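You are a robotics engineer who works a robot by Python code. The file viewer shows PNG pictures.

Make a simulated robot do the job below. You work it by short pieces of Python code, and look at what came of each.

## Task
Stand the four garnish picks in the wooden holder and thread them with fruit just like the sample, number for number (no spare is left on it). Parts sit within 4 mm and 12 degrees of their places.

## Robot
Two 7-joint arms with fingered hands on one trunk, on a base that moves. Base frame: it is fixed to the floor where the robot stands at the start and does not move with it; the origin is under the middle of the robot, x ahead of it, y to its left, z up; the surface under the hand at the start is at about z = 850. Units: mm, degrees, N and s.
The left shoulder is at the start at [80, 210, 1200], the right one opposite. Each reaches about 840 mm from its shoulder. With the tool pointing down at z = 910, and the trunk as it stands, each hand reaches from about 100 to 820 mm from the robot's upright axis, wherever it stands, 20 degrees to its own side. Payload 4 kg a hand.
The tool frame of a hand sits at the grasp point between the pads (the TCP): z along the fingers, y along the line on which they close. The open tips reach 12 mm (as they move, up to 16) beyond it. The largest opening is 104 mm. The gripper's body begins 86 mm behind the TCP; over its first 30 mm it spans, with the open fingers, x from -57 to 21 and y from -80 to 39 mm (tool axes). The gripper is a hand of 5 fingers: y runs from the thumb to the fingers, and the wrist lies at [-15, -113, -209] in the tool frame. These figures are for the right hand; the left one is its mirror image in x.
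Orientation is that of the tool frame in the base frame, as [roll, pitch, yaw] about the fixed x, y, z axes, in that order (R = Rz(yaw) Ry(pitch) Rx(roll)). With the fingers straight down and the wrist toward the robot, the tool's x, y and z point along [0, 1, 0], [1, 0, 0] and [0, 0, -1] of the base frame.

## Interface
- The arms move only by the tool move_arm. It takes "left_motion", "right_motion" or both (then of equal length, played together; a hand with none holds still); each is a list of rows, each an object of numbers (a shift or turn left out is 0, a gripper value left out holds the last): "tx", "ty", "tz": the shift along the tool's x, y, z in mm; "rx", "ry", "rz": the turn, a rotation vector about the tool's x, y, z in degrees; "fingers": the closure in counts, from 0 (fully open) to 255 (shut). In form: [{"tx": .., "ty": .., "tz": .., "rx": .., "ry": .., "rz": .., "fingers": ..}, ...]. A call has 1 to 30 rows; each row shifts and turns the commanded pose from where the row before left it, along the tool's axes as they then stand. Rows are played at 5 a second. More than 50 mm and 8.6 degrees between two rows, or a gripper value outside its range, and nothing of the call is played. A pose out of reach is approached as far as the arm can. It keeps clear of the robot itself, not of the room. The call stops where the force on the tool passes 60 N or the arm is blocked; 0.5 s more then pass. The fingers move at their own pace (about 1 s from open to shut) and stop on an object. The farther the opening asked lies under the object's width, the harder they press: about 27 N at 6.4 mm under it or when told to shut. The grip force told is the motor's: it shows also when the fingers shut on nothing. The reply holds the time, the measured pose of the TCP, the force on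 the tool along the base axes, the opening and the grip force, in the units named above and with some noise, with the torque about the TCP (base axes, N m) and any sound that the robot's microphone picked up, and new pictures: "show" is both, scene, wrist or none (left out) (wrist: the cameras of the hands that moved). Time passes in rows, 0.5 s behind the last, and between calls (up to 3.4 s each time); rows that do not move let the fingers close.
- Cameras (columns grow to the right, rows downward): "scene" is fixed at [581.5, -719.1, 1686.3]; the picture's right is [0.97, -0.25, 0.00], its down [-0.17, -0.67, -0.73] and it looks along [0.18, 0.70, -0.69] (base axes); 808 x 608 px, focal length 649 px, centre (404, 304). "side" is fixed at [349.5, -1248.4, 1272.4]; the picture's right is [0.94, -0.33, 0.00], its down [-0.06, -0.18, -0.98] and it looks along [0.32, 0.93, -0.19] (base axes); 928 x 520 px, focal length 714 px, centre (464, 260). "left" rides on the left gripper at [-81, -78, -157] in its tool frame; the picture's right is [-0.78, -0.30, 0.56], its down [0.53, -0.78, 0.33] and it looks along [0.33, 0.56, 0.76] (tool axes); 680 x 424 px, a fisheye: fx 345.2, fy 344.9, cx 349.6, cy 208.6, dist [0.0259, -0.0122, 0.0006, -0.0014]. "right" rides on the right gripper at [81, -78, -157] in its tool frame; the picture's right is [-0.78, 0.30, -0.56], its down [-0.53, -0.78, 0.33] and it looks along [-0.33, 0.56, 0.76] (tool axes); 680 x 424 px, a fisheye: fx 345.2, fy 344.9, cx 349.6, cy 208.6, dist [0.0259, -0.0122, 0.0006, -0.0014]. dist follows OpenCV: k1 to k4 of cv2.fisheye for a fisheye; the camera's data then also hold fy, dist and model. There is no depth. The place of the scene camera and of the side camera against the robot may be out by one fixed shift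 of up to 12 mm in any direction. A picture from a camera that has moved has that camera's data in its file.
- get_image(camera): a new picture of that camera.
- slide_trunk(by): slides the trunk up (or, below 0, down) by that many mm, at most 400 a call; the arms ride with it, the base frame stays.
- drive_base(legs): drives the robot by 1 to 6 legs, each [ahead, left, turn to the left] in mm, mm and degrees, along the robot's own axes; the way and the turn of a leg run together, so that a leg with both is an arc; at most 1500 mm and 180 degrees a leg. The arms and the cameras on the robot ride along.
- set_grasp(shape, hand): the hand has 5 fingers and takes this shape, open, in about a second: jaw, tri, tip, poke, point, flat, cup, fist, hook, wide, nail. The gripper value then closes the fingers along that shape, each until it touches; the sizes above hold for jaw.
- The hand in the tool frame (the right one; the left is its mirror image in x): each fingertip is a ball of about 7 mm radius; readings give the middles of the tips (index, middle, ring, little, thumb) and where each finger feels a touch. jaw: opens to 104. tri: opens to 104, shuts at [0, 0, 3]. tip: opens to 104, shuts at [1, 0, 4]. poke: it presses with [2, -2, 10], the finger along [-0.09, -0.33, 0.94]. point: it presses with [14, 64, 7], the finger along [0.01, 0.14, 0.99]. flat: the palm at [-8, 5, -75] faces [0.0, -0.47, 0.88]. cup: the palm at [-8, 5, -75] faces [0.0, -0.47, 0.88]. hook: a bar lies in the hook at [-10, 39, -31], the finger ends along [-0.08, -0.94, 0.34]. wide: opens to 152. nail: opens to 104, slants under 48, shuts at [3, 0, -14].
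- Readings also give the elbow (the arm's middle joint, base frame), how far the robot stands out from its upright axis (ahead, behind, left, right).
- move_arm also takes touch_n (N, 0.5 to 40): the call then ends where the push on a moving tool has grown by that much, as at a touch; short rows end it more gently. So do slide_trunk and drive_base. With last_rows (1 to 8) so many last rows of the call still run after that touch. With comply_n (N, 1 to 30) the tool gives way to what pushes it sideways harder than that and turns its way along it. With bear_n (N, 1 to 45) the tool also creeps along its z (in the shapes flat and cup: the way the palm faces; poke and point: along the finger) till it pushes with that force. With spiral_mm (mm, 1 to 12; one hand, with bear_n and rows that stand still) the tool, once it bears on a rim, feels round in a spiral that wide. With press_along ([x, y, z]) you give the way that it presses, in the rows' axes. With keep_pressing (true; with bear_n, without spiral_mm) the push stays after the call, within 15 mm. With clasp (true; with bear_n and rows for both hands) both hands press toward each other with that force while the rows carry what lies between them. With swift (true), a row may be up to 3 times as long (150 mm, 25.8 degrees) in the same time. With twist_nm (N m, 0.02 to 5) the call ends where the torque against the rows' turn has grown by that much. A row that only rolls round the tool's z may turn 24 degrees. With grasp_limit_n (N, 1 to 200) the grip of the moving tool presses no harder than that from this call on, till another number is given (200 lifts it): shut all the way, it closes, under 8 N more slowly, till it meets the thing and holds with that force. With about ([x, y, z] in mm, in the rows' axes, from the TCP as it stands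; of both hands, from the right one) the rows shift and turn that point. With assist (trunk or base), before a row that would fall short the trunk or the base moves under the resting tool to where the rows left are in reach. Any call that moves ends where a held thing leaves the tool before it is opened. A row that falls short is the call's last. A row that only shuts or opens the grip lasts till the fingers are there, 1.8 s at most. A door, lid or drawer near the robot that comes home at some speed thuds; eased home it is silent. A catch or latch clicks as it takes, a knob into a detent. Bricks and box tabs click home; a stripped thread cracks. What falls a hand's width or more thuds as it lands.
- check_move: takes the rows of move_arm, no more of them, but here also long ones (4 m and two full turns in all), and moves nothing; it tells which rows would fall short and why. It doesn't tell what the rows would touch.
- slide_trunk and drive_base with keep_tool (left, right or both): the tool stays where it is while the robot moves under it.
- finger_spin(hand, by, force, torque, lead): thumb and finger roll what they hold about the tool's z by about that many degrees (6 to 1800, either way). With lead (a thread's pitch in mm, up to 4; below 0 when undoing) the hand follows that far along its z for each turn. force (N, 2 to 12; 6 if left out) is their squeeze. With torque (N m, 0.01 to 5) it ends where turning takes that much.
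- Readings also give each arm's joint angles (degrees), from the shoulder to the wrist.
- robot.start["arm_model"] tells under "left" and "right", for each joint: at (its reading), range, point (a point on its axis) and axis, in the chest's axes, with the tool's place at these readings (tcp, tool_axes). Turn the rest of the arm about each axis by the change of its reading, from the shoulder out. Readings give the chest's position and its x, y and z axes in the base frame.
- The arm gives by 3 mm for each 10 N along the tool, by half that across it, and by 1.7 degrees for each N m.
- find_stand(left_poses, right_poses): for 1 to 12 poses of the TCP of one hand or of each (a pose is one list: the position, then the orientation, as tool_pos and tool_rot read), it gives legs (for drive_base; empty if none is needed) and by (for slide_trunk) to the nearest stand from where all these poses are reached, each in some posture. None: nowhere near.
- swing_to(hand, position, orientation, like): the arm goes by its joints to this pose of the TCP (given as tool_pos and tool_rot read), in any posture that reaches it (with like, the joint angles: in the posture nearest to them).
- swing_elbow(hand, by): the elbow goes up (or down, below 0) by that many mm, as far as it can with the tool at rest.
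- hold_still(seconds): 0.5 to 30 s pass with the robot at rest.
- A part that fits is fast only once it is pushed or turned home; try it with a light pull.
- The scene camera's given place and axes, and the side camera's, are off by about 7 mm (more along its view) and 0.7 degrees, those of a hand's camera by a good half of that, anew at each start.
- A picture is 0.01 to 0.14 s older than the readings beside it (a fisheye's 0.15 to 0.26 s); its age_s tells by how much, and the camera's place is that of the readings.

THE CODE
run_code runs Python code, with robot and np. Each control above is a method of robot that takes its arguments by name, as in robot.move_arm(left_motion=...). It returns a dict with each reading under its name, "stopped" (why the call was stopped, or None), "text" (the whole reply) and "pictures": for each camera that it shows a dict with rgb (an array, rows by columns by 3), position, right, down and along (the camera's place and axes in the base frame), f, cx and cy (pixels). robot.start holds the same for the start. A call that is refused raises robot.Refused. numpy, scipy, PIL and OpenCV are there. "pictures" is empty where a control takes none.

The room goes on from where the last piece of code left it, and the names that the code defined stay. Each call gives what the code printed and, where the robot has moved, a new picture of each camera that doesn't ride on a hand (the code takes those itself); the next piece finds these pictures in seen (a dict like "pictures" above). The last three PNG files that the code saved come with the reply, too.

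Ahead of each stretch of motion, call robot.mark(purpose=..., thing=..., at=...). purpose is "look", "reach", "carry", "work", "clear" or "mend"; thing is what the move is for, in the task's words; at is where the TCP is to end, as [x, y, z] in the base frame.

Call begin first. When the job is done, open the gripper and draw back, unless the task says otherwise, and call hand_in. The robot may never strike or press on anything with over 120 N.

Request:
begin()

```text
The code runs in /workdir/runs/start0.
clock: 0.0
left_tool_pos: [471.2, 302.6, 1142.7]
left_tool_rot: [-179.9, 0.1, 89.9]
left_force: [-0.3, -0.8, -0.2]
left_wrist_torque: [-0.03, -0.01, -0.04]
left_gripper_width: 103.7
left_finger_force: 0.1
left_shape: jaw
left_fingertips: [[-6.4, 58.1, 2.8], [11.3, 59.0, 3.7], [28.4, 59.6, -0.4], [43.4, 56.8, -18.9], [0.3, -59.6, 1.4]]
left_joint angles: [51.4, 73.6, -34.0, 105.5, 57.2, -115.4, 23.5]
left_elbow: [247.2, 439.0, 1097.8]
right_tool_pos: [579.9, -117.6, 1114.9]
right_tool_rot: [-179.8, 0.2, 90.0]
right_force: [0.8, 0.9, -0.2]
right_wrist_torque: [-0.01, 0.02, 0.03]
right_gripper_width: 103.9
right_finger_force: 0.1
right_shape: jaw
right_fingertips: [[5.3, 57.8, 3.3], [-11.4, 58.9, 3.9], [-29.0, 58.4, -0.1], [-43.0, 57.1, -18.7], [-0.5, -59.0, 2.7]]
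right_joint angles: [-20.0, 65.4, 12.2, 86.8, -19.3, -112.8, -2.6]
right_elbow: [325.3, -113.4, 1057.5]
trunk travel left (down, up): [-575.0, 265.0]
robot x, y, heading: [4.0, -1.4, 0.0]
stands out: [654.0, 270.0, 514.0, 292.0]
chest position: [4.3, 1.7, 1200.0]
chest axes: [[1.0, 0.0, -0.0029], [0.0, 1.0, -0.0011], [0.0029, 0.0011, 1.0]]
at 0 s; pictures: scene, side
```

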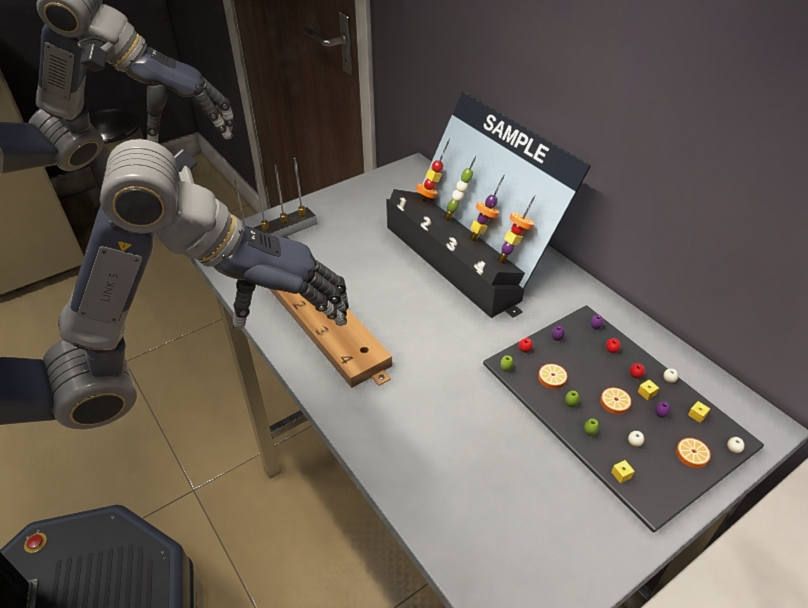

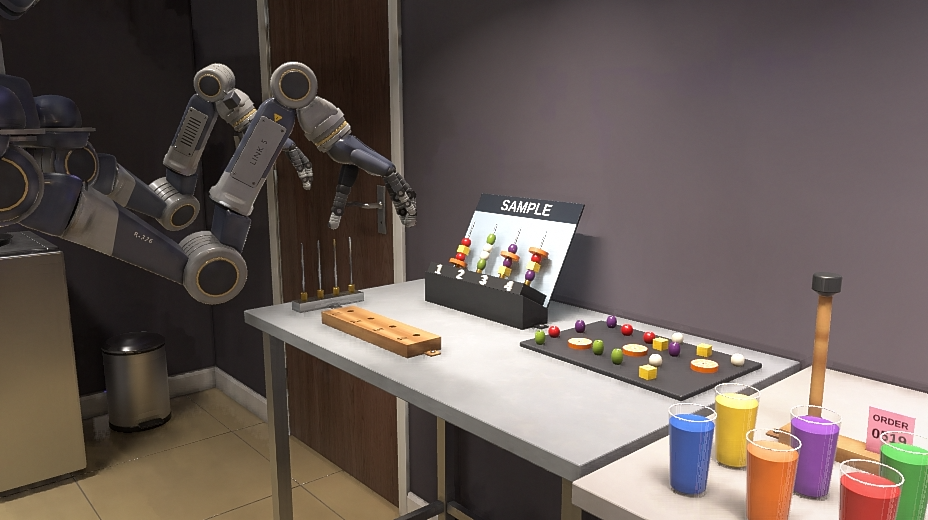

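```python
from PIL import Image
import cv2, os, json
print(robot.start.keys())
print(robot.start['arm_model'])
P={}
for c in ['scene','side','left','right']:
    r=robot.get_image(camera=c)
    P[c]=r['pictures'][c]
    print(c,{k:v for k,v in P[c].items() if k!='rgb'})
def save(a,n): Image.fromarray(a).save(n)
def crop(p,x0,y0,x1,y1,s,n):
    a=p['rgb'][y0:y1,x0:x1]
    a=cv2.resize(a,None,fx=s,fy=s,interpolation=cv2.INTER_CUBIC); save(a,n)
save(P['left']['rgb'],'l.png');save(P['right']['rgb'],'r.png')
crop(P['scene'],370,80,610,330,4,'s.png')
print(os.getcwd())
```

```text
dict_keys(['stopped', 'text', 'clock', 'left_tool_pos', 'left_tool_rot', 'left_force', 'left_wrist_torque', 'left_gripper_width', 'left_finger_force', 'left_shape', 'left_fingertips', 'left_joint angles', 'left_elbow', 'right_tool_pos', 'right_tool_rot', 'right_force', 'right_wrist_torque', 'right_gripper_width', 'right_finger_force', 'right_shape', 'right_fingertips', 'right_joint angles', 'right_elbow', 'trunk travel left (down, up)', 'robot x, y, heading', 'stands out', 'chest position', 'chest axes', 'pictures', 'arm_model'])
{'left': {'at': [51.36, 73.6, -34.02, 105.49, 57.2, -115.44, 23.55], 'range': [[-107.0, 107.0], [-66.0, 124.0], [-147.0, 147.0], [2.0, 147.0], [-164.0, 164.0], [-115.0, 115.0], [-172.0, 172.0]], 'point': [[76.3, 208.7, 70.5], [76.5, 208.7, 0.5], [130.5, 276.2, -24.6], [244.9, 437.0, -99.3], [268.6, 388.7, -17.3], [350.1, 314.9, 154.5], [392.4, 315.0, 98.8]], 'axis': [[-0.0029, -0.0011, 1.0], [0.7811, -0.6244, 0.0016], [-0.5998, -0.7496, 0.2798], [0.5503, -0.6403, -0.5358], [-0.3995, 0.3616, -0.8424], [-0.3181, -0.9165, -0.2425], [-0.6048, -0.0008, 0.7963]], 'slides': [False, False, False, False, False, False, False], 'tcp': [464.3, 300.2, -54.3], 'tool_axes': [[-0.0001, 1.0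, 0.001], [1.0, 0.0001, 0.0038], [0.0038, 0.001, -1.0]]}, 'right': {'at': [-20.0, 65.44, 12.21, 86.8, -19.35, -112.77, -2.63], 'range': [[-107.0, 107.0], [-66.0, 124.0], [-147.0, 147.0], [2.0, 147.0], [-164.0, 164.0], [-115.0, 115.0], [-172.0, 172.0]], 'point': [[76.3, -211.3, 70.1], [76.5, -211.3, 0.1], [153.6, -183.2, -37.1], [324.3, -116.6, -141.6], [355.5, -127.0, -49.2], [457.2, -135.8, 127.4], [499.6, -135.8, 71.7]], 'axis': [[0.0029, 0.0011, -1.0], [0.3421, -0.9397, 0.0], [0.8559, 0.3115, -0.4128], [0.2523, -0.9483, -0.1926], [0.4985, -0.0432, 0.8658], [-0.0367, -0.9989, -0.0287], [0.6057, 0.0006, -0.7957]], 'slides': [False, False, False, False, False, False, False], 'tcp': [571.7, -120.7, -81.2], 'tool_axes': [[0.0002, 1.0, 0.001], [1.0, -0.0002, 0.0048], [0.0048, 0.0009, -1.0]]}}
scene {'position': array([ 581.5, -719.1, 1686.3]), 'right': array([ 0.9694, -0.2455,  0.    ]), 'down': array([-0.1685, -0.6654, -0.7272]), 'along': array([ 0.1785,  0.705 , -0.6864]), 'f': 648.9, 'cx': 404.0, 'cy': 304.0, 'age_s': 0.127}
side {'position': array([  349.5, -1248.4,  1272.4]), 'right': array([ 0.9446, -0.3281,  0.    ]), 'down': array([-0.0639, -0.1839, -0.9809]), 'along': array([ 0.3218,  0.9266, -0.1947]), 'f': 714.3, 'cx': 464.0, 'cy': 260.0, 'age_s': 0.121}
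left {'position': array([ 392.6,  220.1, 1299. ]), 'right': array([-0.2976, -0.7763, -0.5558]), 'down': array([-0.7767,  0.5354, -0.3318]), 'along': array([ 0.5551,  0.333 , -0.7622]), 'f': 345.2, 'cx': 349.6, 'cy': 208.6, 'fy': 344.9, 'dist': array([ 0.0259, -0.0122,  0.0006, -0.0014]), 'model': 'fisheye', 'age_s': 0.193}
right {'position': array([ 501.1,  -37.3, 1272.4]), 'right': array([ 0.2966, -0.775 ,  0.558 ]), 'down': array([-0.7774, -0.5354, -0.3303]), 'along': array([ 0.5548, -0.3358, -0.7613]), 'f': 345.2, 'cx': 349.6, 'cy': 208.6, 'fy': 344.9, 'dist': array([ 0.0259, -0.0122,  0.0006, -0.0014]), 'model': 'fisheye', 'age_s': 0.195}
/workdir/runs/start0
at 0 s; pictures: l.png, r.png, s.png
```

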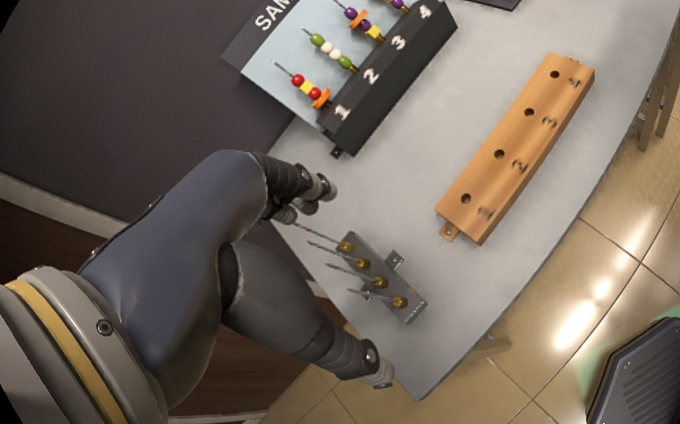

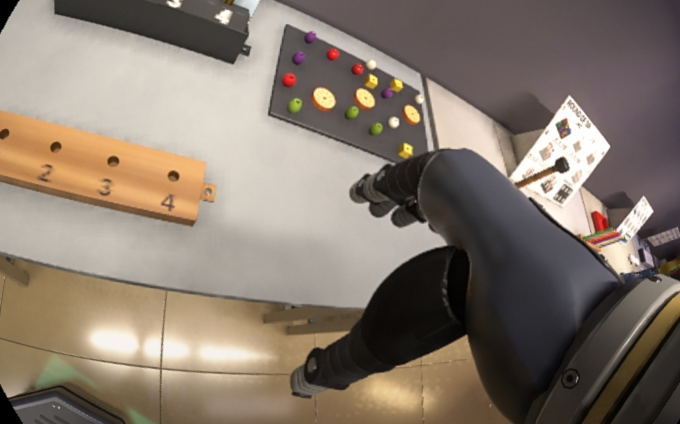

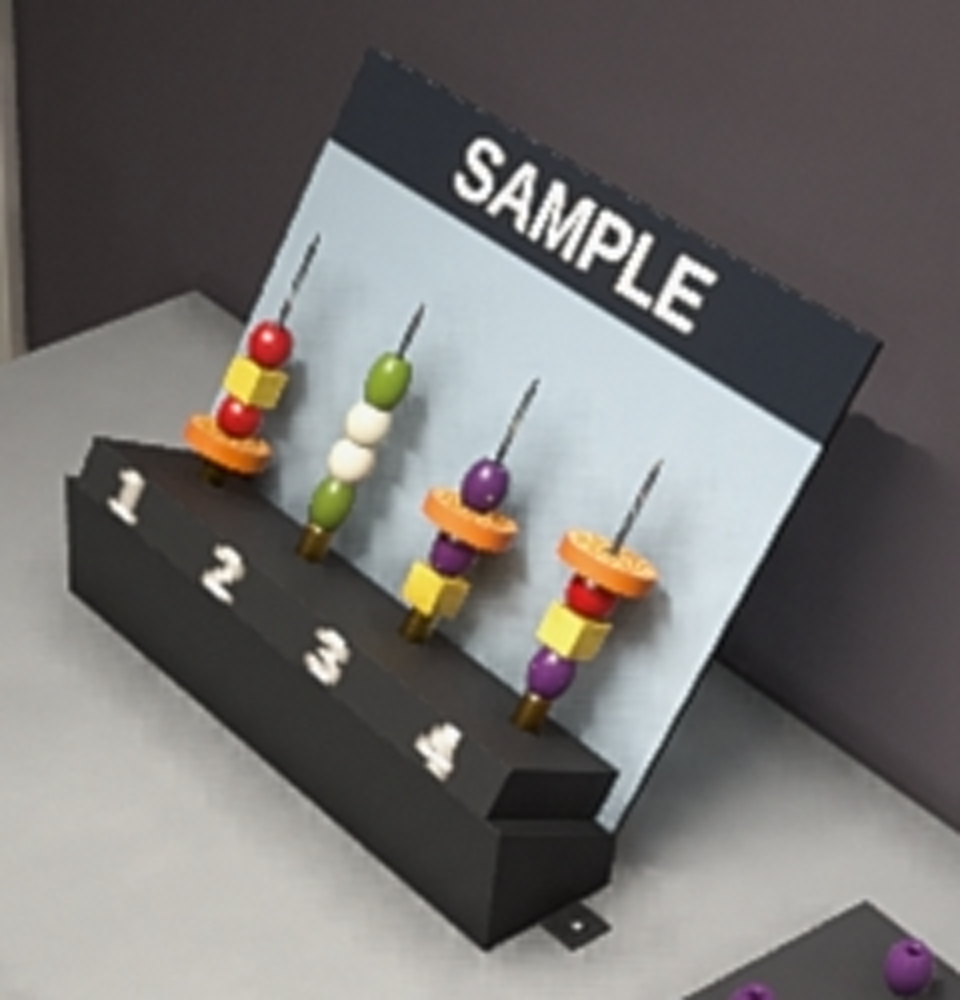

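```python
crop(P['scene'],470,290,780,540,4,'a.png')
crop(P['side'],280,220,460,370,6,'b.png')
crop(P['left'],280,190,500,340,5,'c.png')
```

```text
at 0 s; pictures: a.png, b.png, c.png
```

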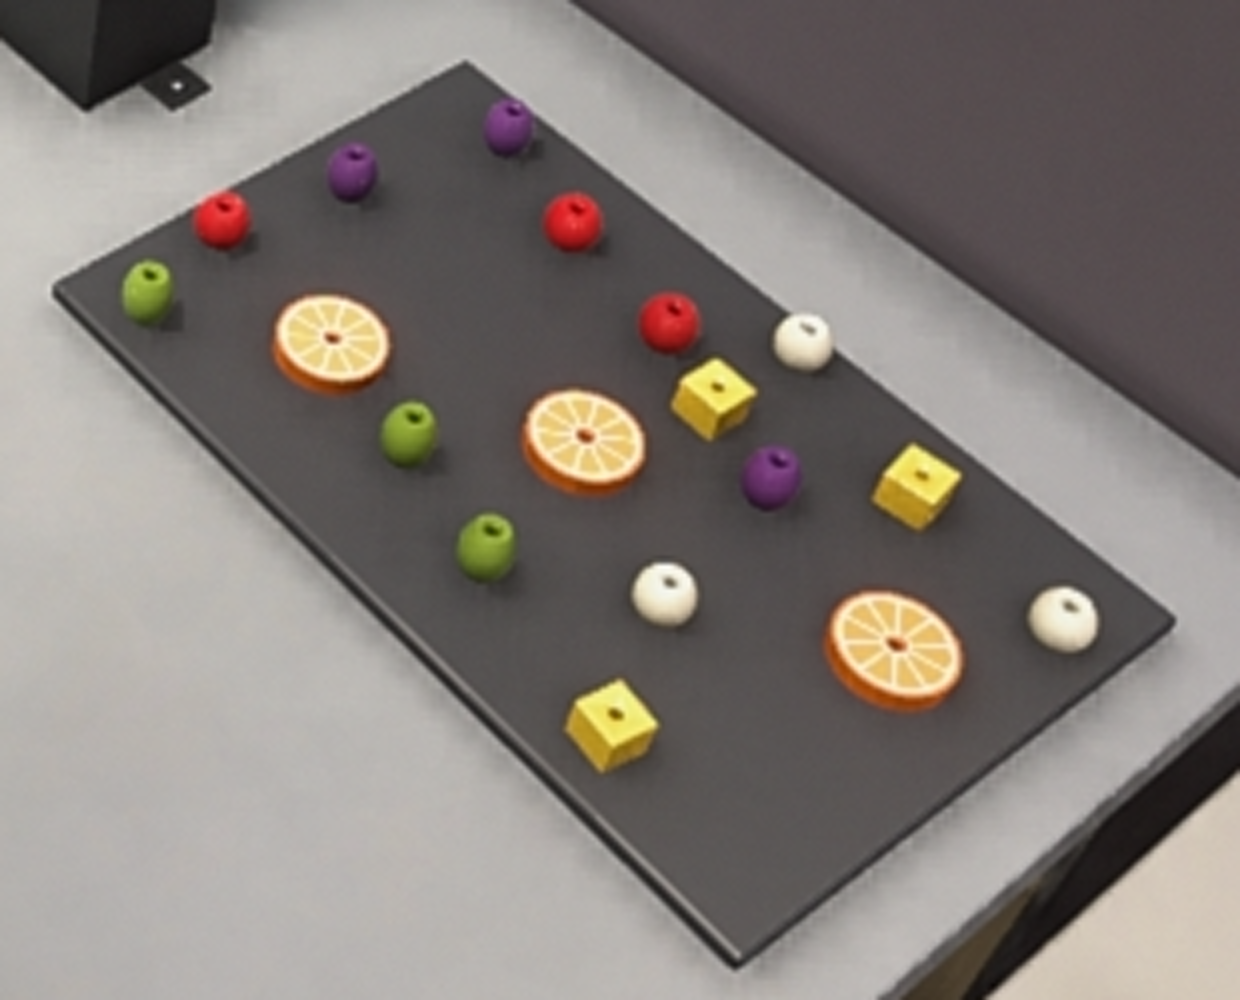

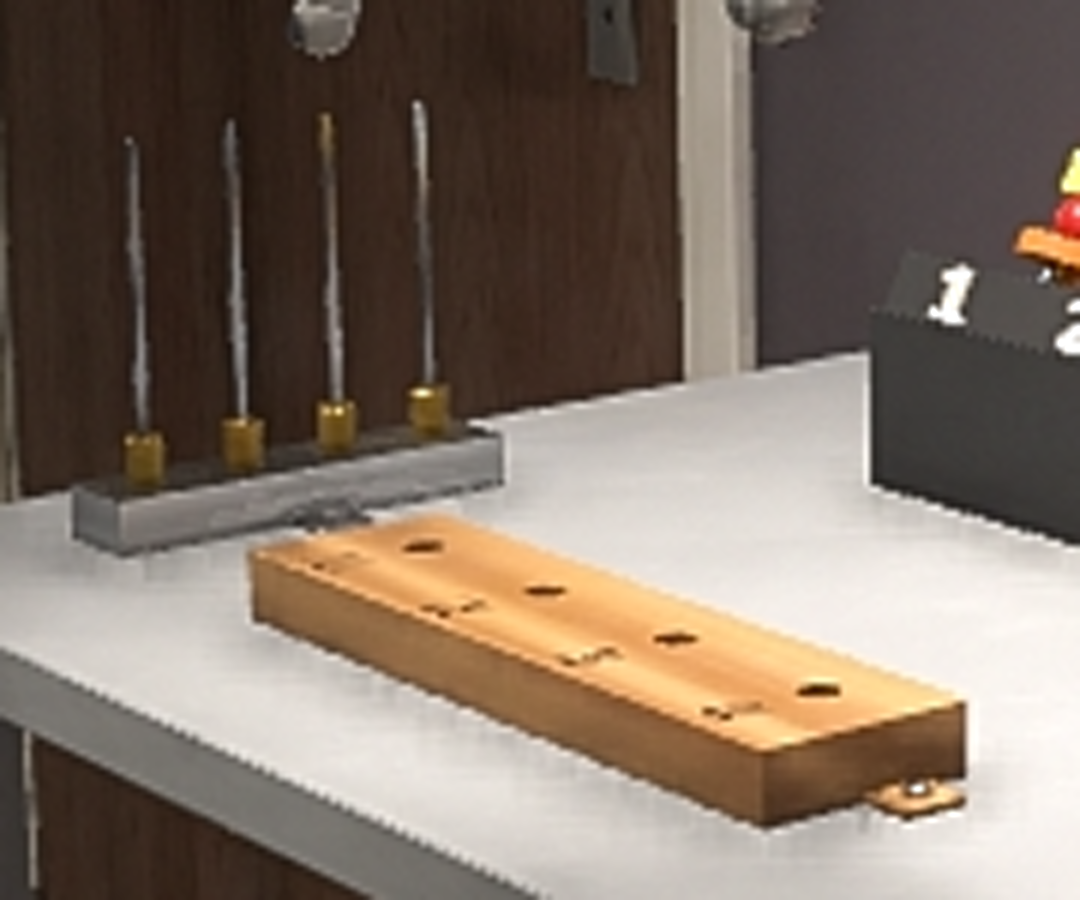

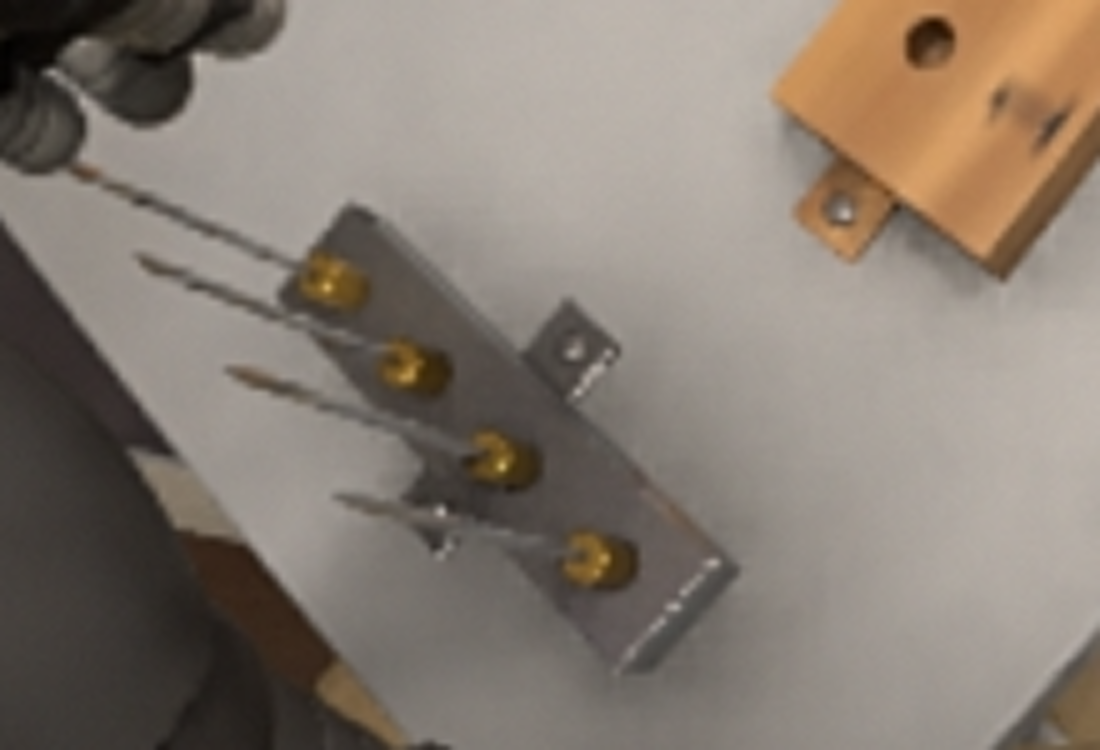

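```python
crop(P['scene'],220,140,340,250,8,'a.png')
crop(P['side'],415,190,595,335,6,'b.png')
crop(P['side'],510,305,770,400,5,'c.png')
```

```text
at 0 s; pictures: a.png, b.png, c.png
```

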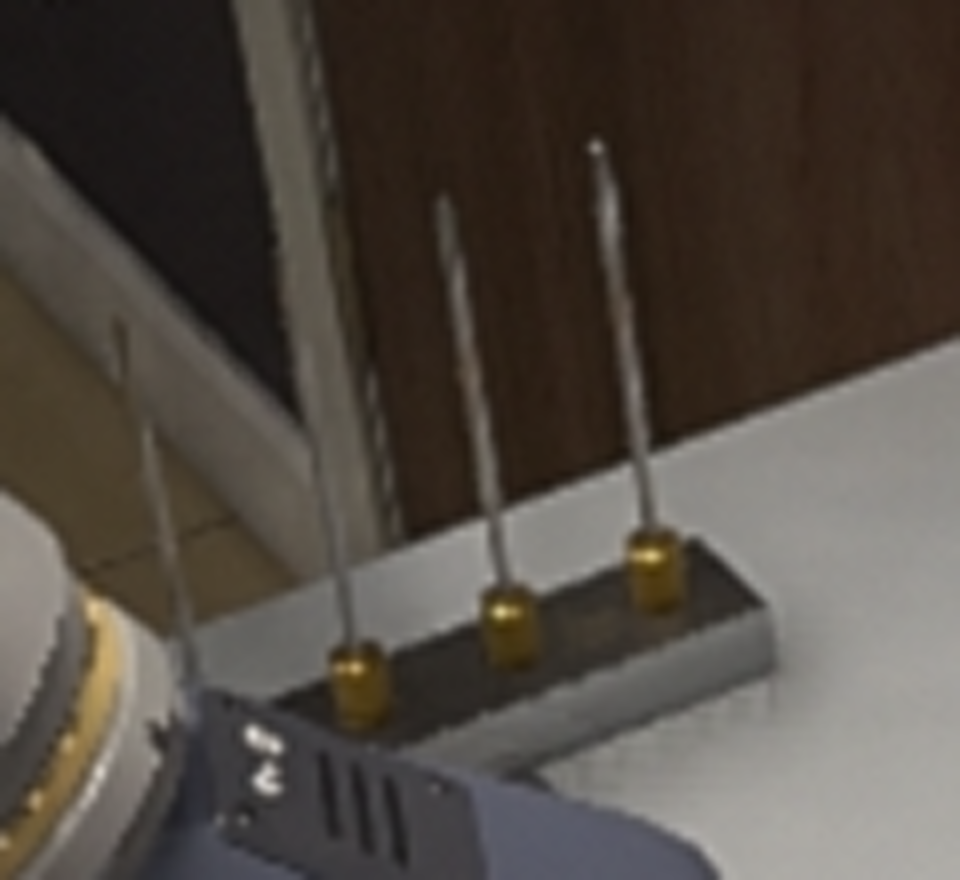

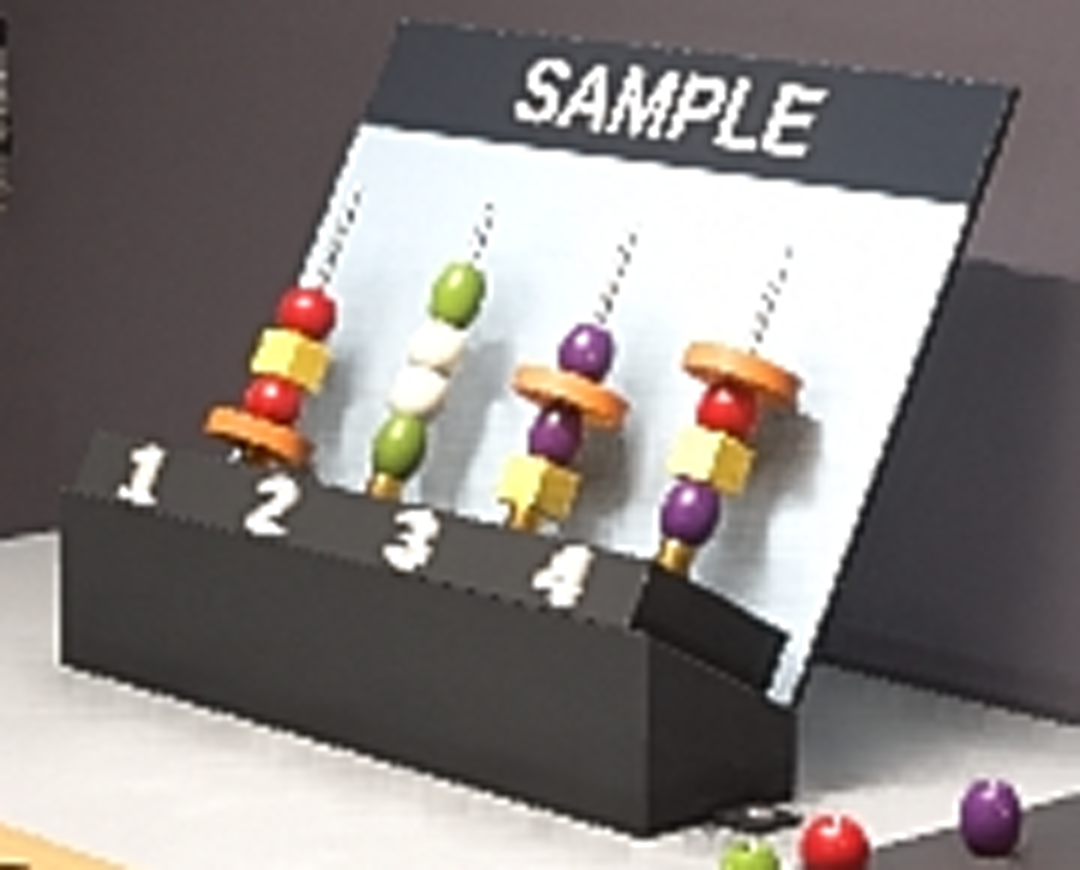

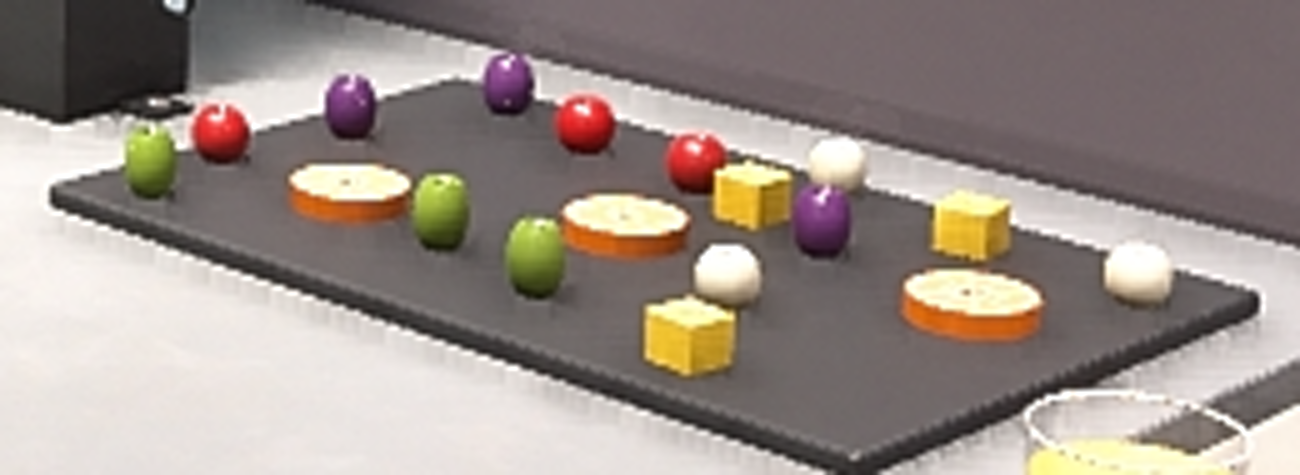

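```python
from scipy.spatial.transform import Rotation as Rot
from scipy.optimize import least_squares
np.set_printoptions(precision=2,suppress=True,linewidth=160)
def camR(p): 
    M=np.array([p['right'],p['down'],p['along']]).T
    U,_,Vt=np.linalg.svd(M); return U@Vt
def proj(p,X):
    X=np.atleast_2d(np.array(X,float)); c=(X-p['position'])@camR(p)
    if p.get('model')=='fisheye':
        r=np.hypot(c[:,0],c[:,1]); th=np.arctan2(r,c[:,2]); k=p['dist']
        td=th*(1+k[0]*th**2+k[1]*th**4+k[2]*th**6+k[3]*th**8)
        u=np.c_[p['cx']+p['f']*td*c[:,0]/np.maximum(r,1e-9),p['cy']+p['fy']*td*c[:,1]/np.maximum(r,1e-9)]
    else: u=np.c_[p['cx']+p['f']*c[:,0]/c[:,2],p['cy']+p['f']*c[:,1]/c[:,2]]
    return u if len(u)>1 else u[0]
def ray(p,uv):
    if p.get('model')=='fisheye':
        a=(uv[0]-p['cx'])/p['f']; b=(uv[1]-p['cy'])/p['fy']; td=np.hypot(a,b); th=td;k=p['dist']
        for _ in range(20): th=td/(1+k[0]*th**2+k[1]*th**4+k[2]*th**6+k[3]*th**8)
        d=np.array([np.sin(th)*a/max(td,1e-9),np.sin(th)*b/max(td,1e-9),np.cos(th)])
    else: d=np.array([(uv[0]-p['cx'])/p['f'],(uv[1]-p['cy'])/p['f'],1.])
    d=camR(p)@d; return d/np.linalg.norm(d)
def onz(p,uv,z):
    d=ray(p,uv); return p['position']+d*(z-p['position'][2])/d[2]
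def tri(obs):
    A=np.zeros((3,3));b=np.zeros(3)
    for p,uv in obs:
        d=ray(p,uv);M=np.eye(3)-np.outer(d,d);A+=M;b+=M@p['position']
    return np.linalg.solve(A,b)
def avg(c,n=6):
    ps=[robot.get_image(camera=c)['pictures'][c] for _ in range(n)]
    p=dict(ps[-1]); p['rgb']=np.mean([q['rgb'].astype(float) for q in ps],0).round().astype(np.uint8)
    for k in ['position','right','down','along']: p[k]=np.mean([q[k] for q in ps],0)
    return p
P0={c:avg(c) for c in P}
for c in P0: print(c,P0[c]['position'],P0[c]['along'])
print(robot.get_image(camera='left')['text'])
crop(P0['left'],420,40,610,260,5,'a.png')
crop(P0['right'],0,100,230,240,5,'b.png')
crop(P0['right'],260,15,440,170,6,'c.png')
```

```text
scene [ 581.5 -719.1 1686.3] [ 0.18  0.7  -0.69]
side [  349.5 -1248.4  1272.4] [ 0.32  0.93 -0.19]
left [ 392.6  220.1 1299. ] [ 0.56  0.33 -0.76]
right [ 501.1  -37.3 1272.4] [ 0.55 -0.34 -0.76]
taken
at 0 s; pictures: a.png, b.png, c.png
```

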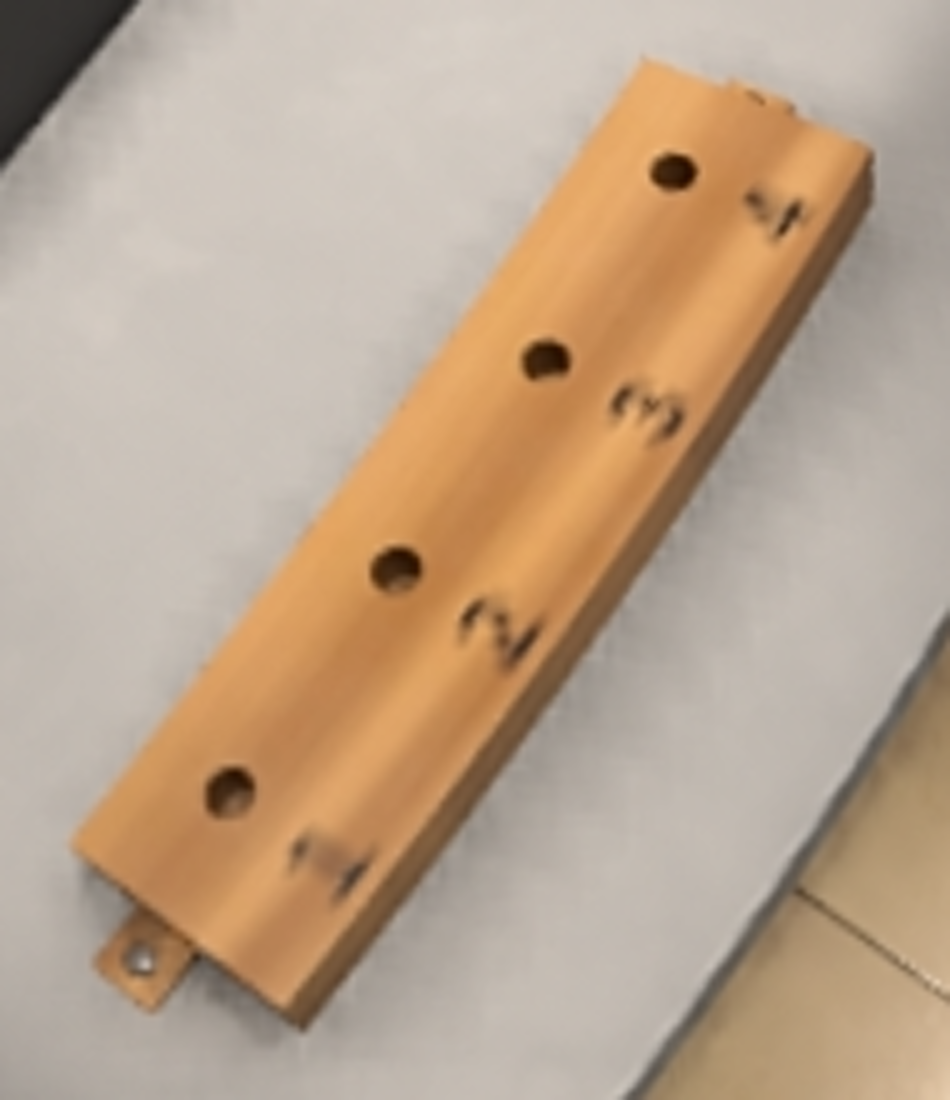

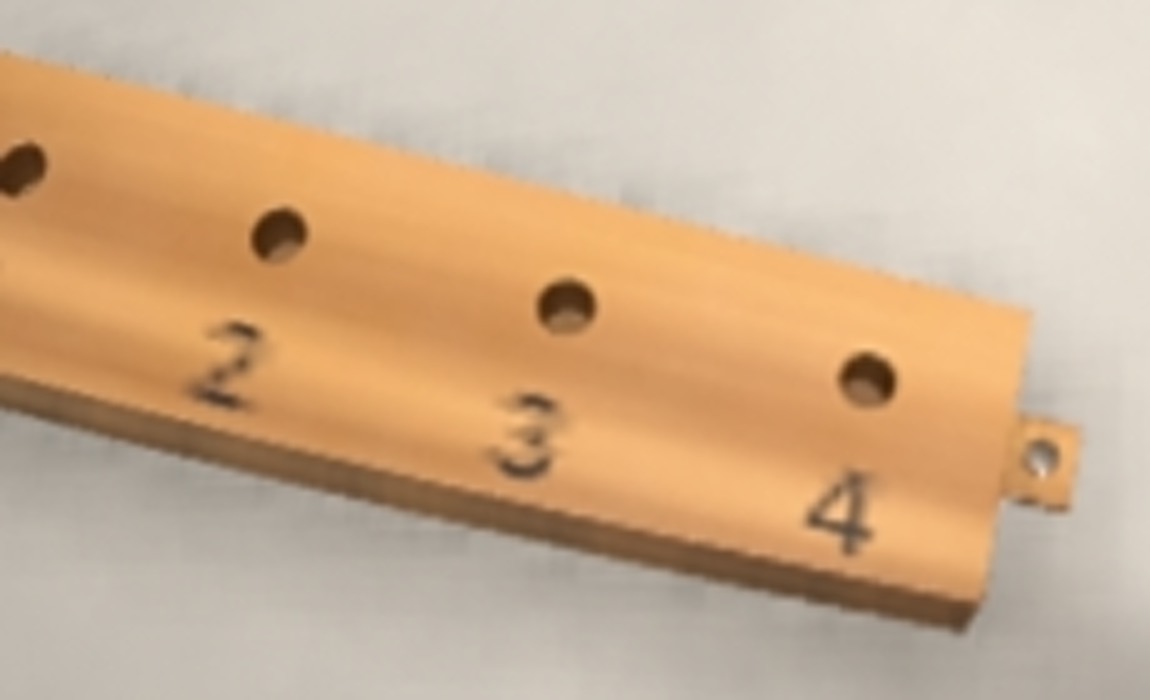

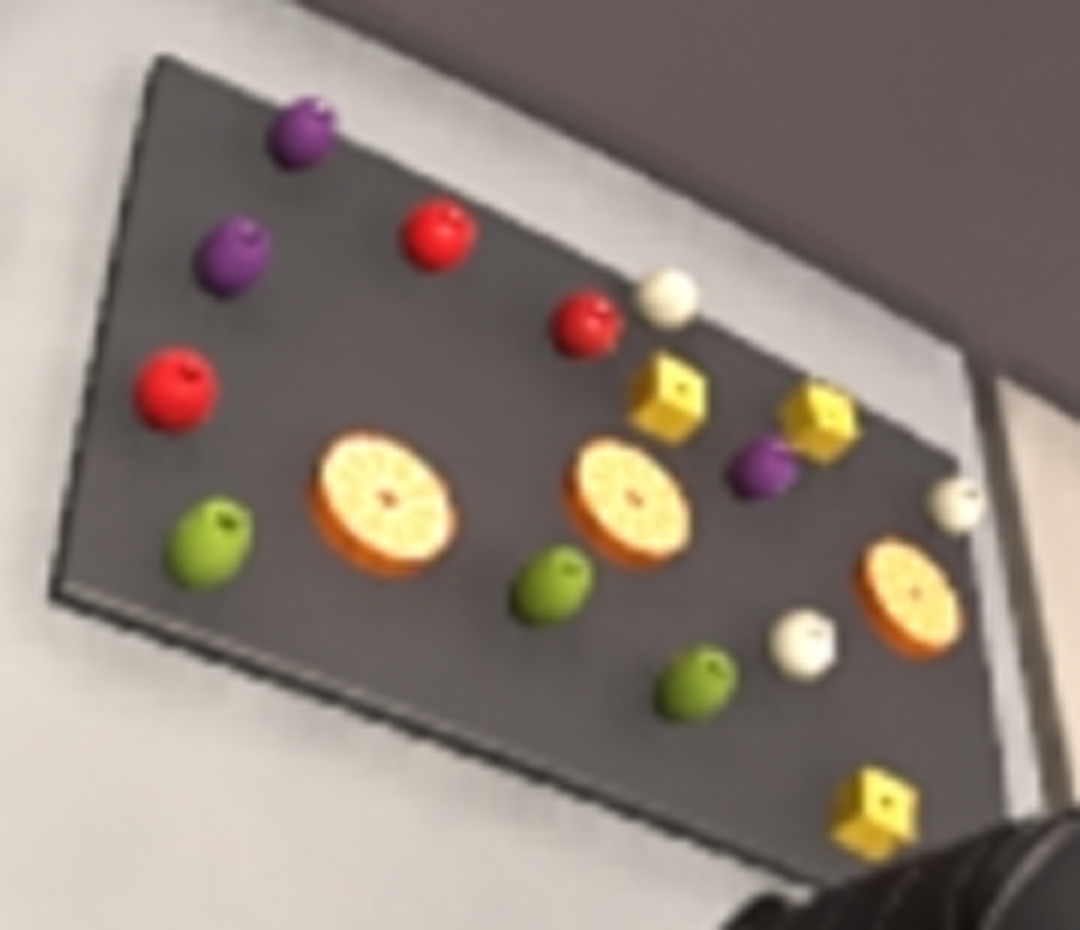

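```python
OB={c:{} for c in P0}
def add(c,o,s,d):
    for k,v in d.items(): OB[c][k]=np.array(o)+np.array(v)/s
add('scene',(470,290),4,dict(G1=(148,292),R1=(222,221),P1=(352,173),P2=(508,128),R2=(573,222),R3=(669,323),W1=(803,342),G2=(409,434),G3=(487,547),P3=(771,478),W2=(665,594),W3=(1064,619),O1=(332,338),O2=(585,436),O3=(897,644),Y1=(717,387),Y2=(922,475),Y3=(616,713),T1=(55,286),T2=(466,61),T3=(1175,618),T4=(737,957)))
add('side',(510,305),5,dict(G1=(150,161),R1=(220,133),P1=(350,106),P2=(508,84),R2=(585,123),R3=(696,162),W1=(837,166),G2=(441,211),G3=(535,257),P3=(822,221),W2=(727,275),W3=(1138,273),O1=(347,182),O2=(625,216),O3=(968,292),T1=(50,187),T2=(458,77),T3=(1260,291),T4=(852,458)))
add('right',(260,15),6,dict(G1=(209,543),R1=(176,390),P1=(233,257),P2=(303,133),R2=(438,235),R3=(586,324),W1=(667,297),G2=(552,586),G3=(696,683),P3=(764,468),W2=(803,644),W3=(957,505),O1=(388,498),O2=(634,498),O3=(914,594),Y1=(682,388),Y3=(885,803),Y2=(833,412),T1=(57,585),T2=(161,53)))
add('left',(420,40),5,dict(H4=(673,172),H3=(546,359),H2=(396,569),H1=(230,792),F4=(645,57),N4=(872,150),F1=(72,845),N1=(292,1010)))
add('right',(0,100),5,dict(H1=(21,169),H2=(279,235),H3=(567,306),H4=(867,379),F4=(1032,313),N4=(980,600),S4=(1041,457)))
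add('side',(280,220),6,dict(H1=(423,546),H2=(545,591),H3=(675,638),H4=(819,690),N4=(765,752),F4=(967,703),N1=(250,553),S4=(917,788),Ka=(130,137),Kb=(231,119),Kc=(325,113),Kd=(418,100),Ca=(144,437),Cb=(243,422),Cc=(336,405),Cd=(429,388)))
add('scene',(220,140),8,dict(Ka=(119,316),Kc=(443,194),Kd=(596,143),Cb=(358,657),Cc=(510,598),Cd=(654,541)))
add('left',(280,190),5,dict(Ca=(585,560),Cb=(492,458),Cc=(403,364),Cd=(323,279),Ka=(335,498),Kb=(228,371),Kc=(138,260)))
crop(P0['scene'],320,320,410,400,10,'a.png')
crop(P0['left'],210,0,470,170,5,'b.png')
crop(P0['left'],285,210,435,330,8,'c.png')
```

```text
at 0 s; pictures: a.png, b.png, c.png
```

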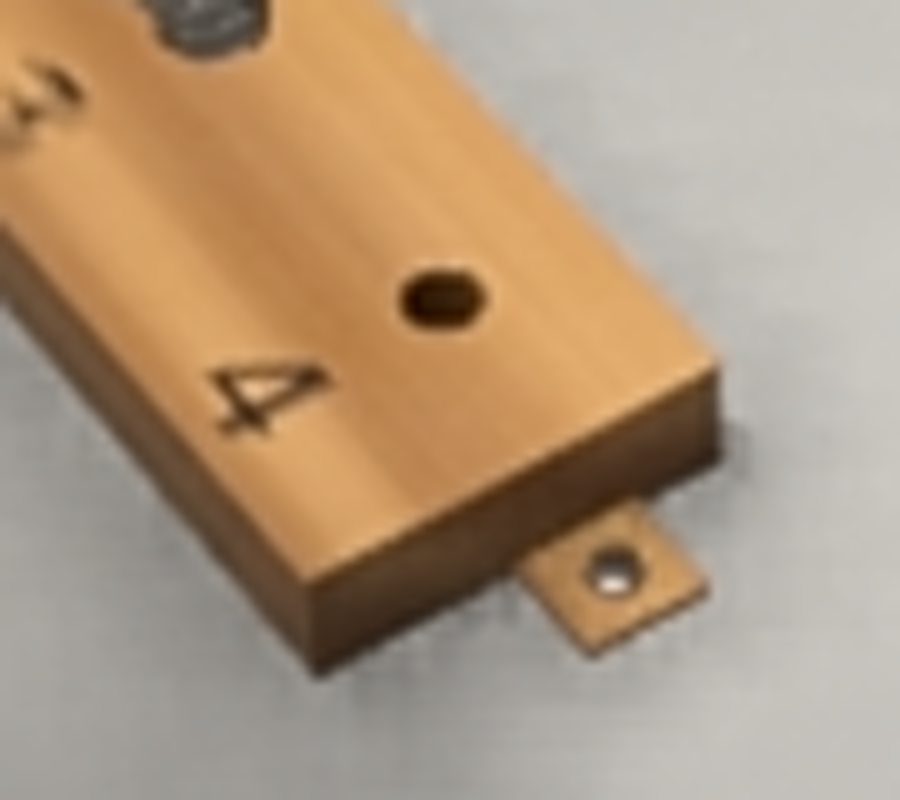

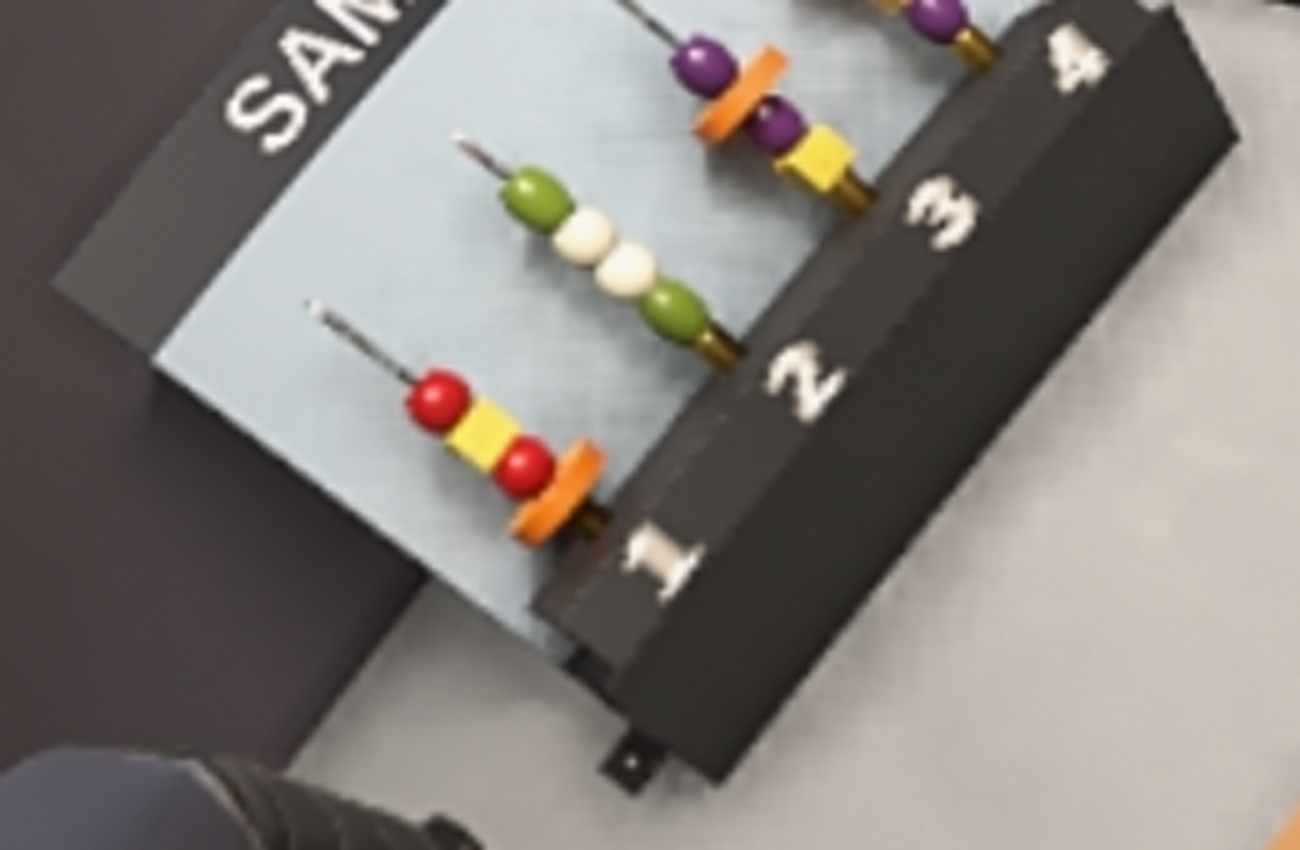

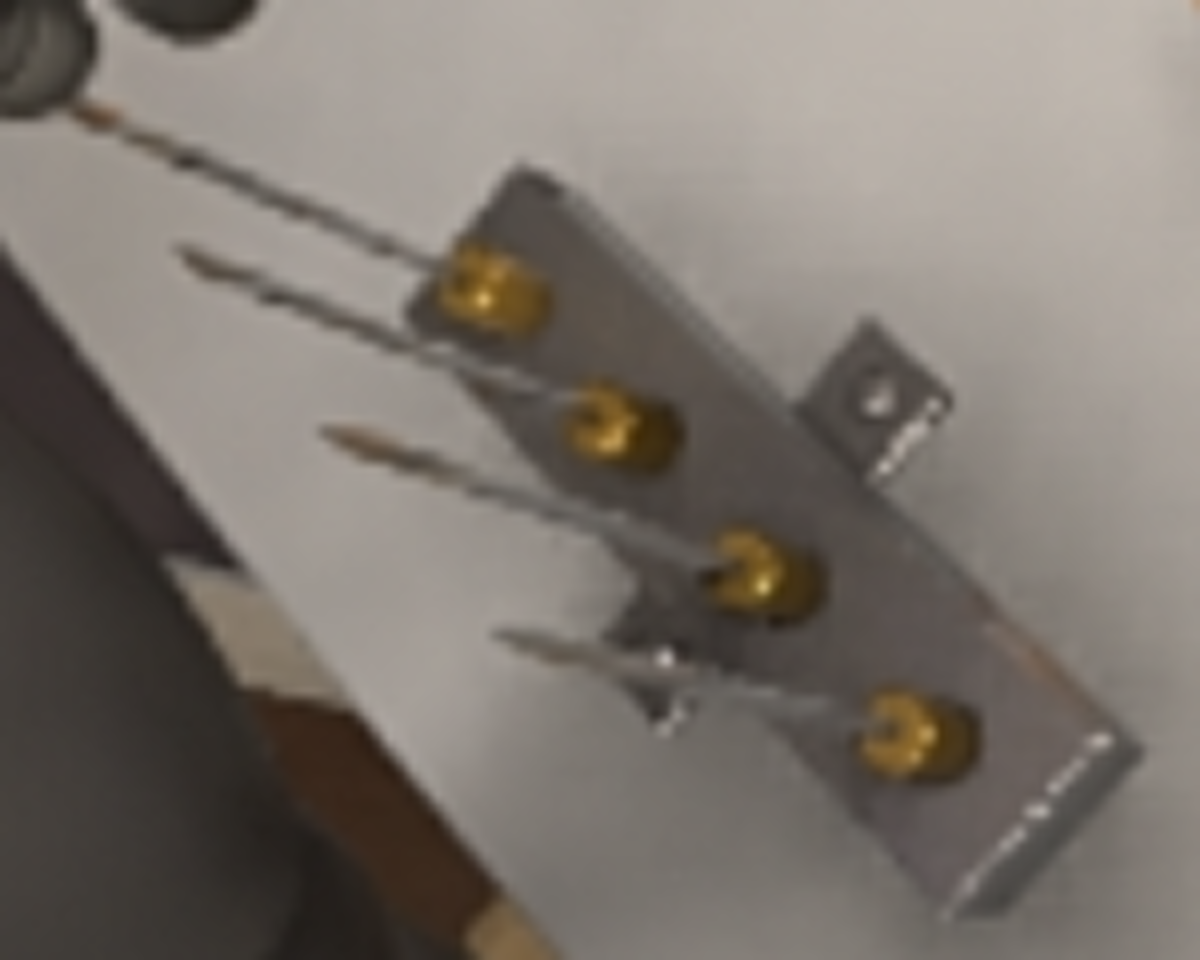

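```python
add('scene',(320,320),10,dict(H4=(442,299),F4=(720,362),N4=(310,585),S4=(613,572),N4b=(317,683),F4b=(724,459)))
add('side',(280,220),6,dict(N4b=(765,828),N1b=(253,618)))
add('left',(420,40),5,dict(N1b=(305,1032)))
add('right',(0,100),5,dict(N4b=(964,634)))
add('left',(285,210),8,dict(Ca=(899,733),Cb=(745,571),Cc=(603,421),Cd=(479,284),Ka=(492,634),Kb=(318,430),Kc=(176,250)))
add('left',(210,0),5,dict(s1=(438,401),s2=(535,198),s3=(704,66),s4=(672,311),B1=(720,787),B4=(1241,137),Sg1=(50,285),Sg2=(152,361)))
add('scene',(370,80),4,dict(s1=(270,343),s2=(388,379),s3=(485,485),s4=(330,502),B1=(70,590),B4=(488,949),Sg1=(369,46),Sg2=(329,139),Sg4=(884,343)))
add('side',(415,190),6,dict(s1=(307,312),s2=(458,293),s3=(586,350),s4=(399,446),B1=(61,664),B4=(646,836),Sg1=(400,20),Sg2=(361,125),Sg4=(1018,88)))
def adj(p,x):
    q=dict(p); R=Rot.from_rotvec(np.radians(x[3:6])).as_matrix()@camR(p)
    q['position']=p['position']+x[:3]; q['right'],q['down'],q['along']=R.T; return q
cams=['scene','side','left','right']
names=sorted({k for c in cams for k in OB[c] if sum(k in OB[d] for d in cams)>=2})
X0=np.array([tri([(P0[c],OB[c][k]) for c in cams if k in OB[c]]) for k in names])
def res(x):
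    X=x[24:].reshape(-1,3);r=[]
    for i,c in enumerate(cams):
        q=adj(P0[c],x[6*i:6*i+6]); idx=[j for j,k in enumerate(names) if k in OB[c]]
        r+=list(((proj(q,X[idx])-np.array([OB[c][names[j]] for j in idx]))/0.3).ravel())
        s=(8,0.5) if i<2 else (2.5,0.25)
        r+=list(x[6*i:6*i+3]/s[0])+list(x[6*i+3:6*i+6]/s[1])
    d=dict(zip(names,X))
    for g in (['H1','H2','H3','H4','F4','N4','N1'],['Ca','Cb','Cc','Cd'],['T1','T2','T3','T4'],['N4b','N1b','B1','B4'],['O1','O2','O3']):
        z=np.array([d[k][2] for k in g]); r+=list((z-z.mean())/0.4)
    return np.array(r)
s=least_squares(res,np.r_[np.zeros(24),X0.ravel()],loss='soft_l1')
print(s.x[:24].reshape(4,6), np.sqrt(np.mean(s.fun**2)))
W=dict(zip(names,s.x[24:].reshape(-1,3)))
for k in names: print(k,W[k])
CA={c:s.x[6*i:6*i+6] for i,c in enumerate(cams)}
```

```text
[[  4.1   16.69 -13.32  -0.32   0.57   0.46]
 [ -2.05  -5.67  -0.39   0.37   0.2    0.15]
 [ -4.13  -0.58   0.36  -0.1    0.14  -0.05]
 [  3.23   0.32   0.36  -0.14  -0.2   -0.35]] 0.5964515934203667
B1 [805.48 370.53 846.69]
B4 [928.19  62.81 846.84]
Ca [518.75 382.57 886.5 ]
Cb [558.13 397.91 886.28]
Cc [597.43 413.43 886.34]
Cd [636.58 428.22 886.41]
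F4 [729.42  -5.02 871.61]
G1 [908.54 -63.17 868.91]
G2 [ 981.1  -156.26  868.94]
G3 [ 987.08 -212.04  868.7 ]
H1 [601.06 239.05 871.95]
H2 [630.02 165.88 871.81]
H3 [658.91  92.55 871.96]
H4 [687.73  19.83 871.83]
Ka [ 519.6   383.97 1003.27]
Kb [ 558.59  398.7  1005.62]
Kc [ 598.16  414.   1004.28]
Kd [ 636.89  429.01 1004.32]
N1 [539.42 253.89 871.62]
N1b [540.6  255.73 846.76]
N4 [655.36 -34.03 871.19]
N4b [654.78 -34.69 846.81]
O1 [ 973.57 -100.09  863.83]
O2 [1049.51 -170.16  863.61]
O3 [1113.97 -283.73  863.67]
P1 [1017.05  -19.46  867.28]
P2 [1094.15  -10.53  866.56]
P3 [1107.24 -207.95  866.78]
R1 [953.79 -30.87 865.91]
R2 [1095.97  -67.41  865.58]
R3 [1108.05 -127.13  865.54]
S4 [705.8  -27.53 851.77]
Sg1 [ 976.83  438.15 1094.79]
Sg2 [ 956.27  430.6  1052.18]
Sg4 [1102.74  130.94 1093.03]
T1 [878.66 -36.79 853.12]
T2 [1103.09   45.29  853.16]
T3 [1227.66 -293.62  853.31]
T4 [1002.63 -374.76  853.15]
W1 [1155.82 -148.79  865.03]
W2 [1042.83 -245.21  865.74]
W3 [1178.46 -290.16  865.22]
Y1 [1105.88 -166.26  871.99]
Y2 [1160.01 -223.56  871.5 ]
Y3 [ 998.7  -289.46  871.01]
s1 [907.39 359.65 986.17]
s2 [ 945.16  289.97 1002.56]
s3 [967.58 214.18 989.93]
s4 [916.47 279.01 945.72]
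at 0 s; pictures: none, as the robot has not moved
```

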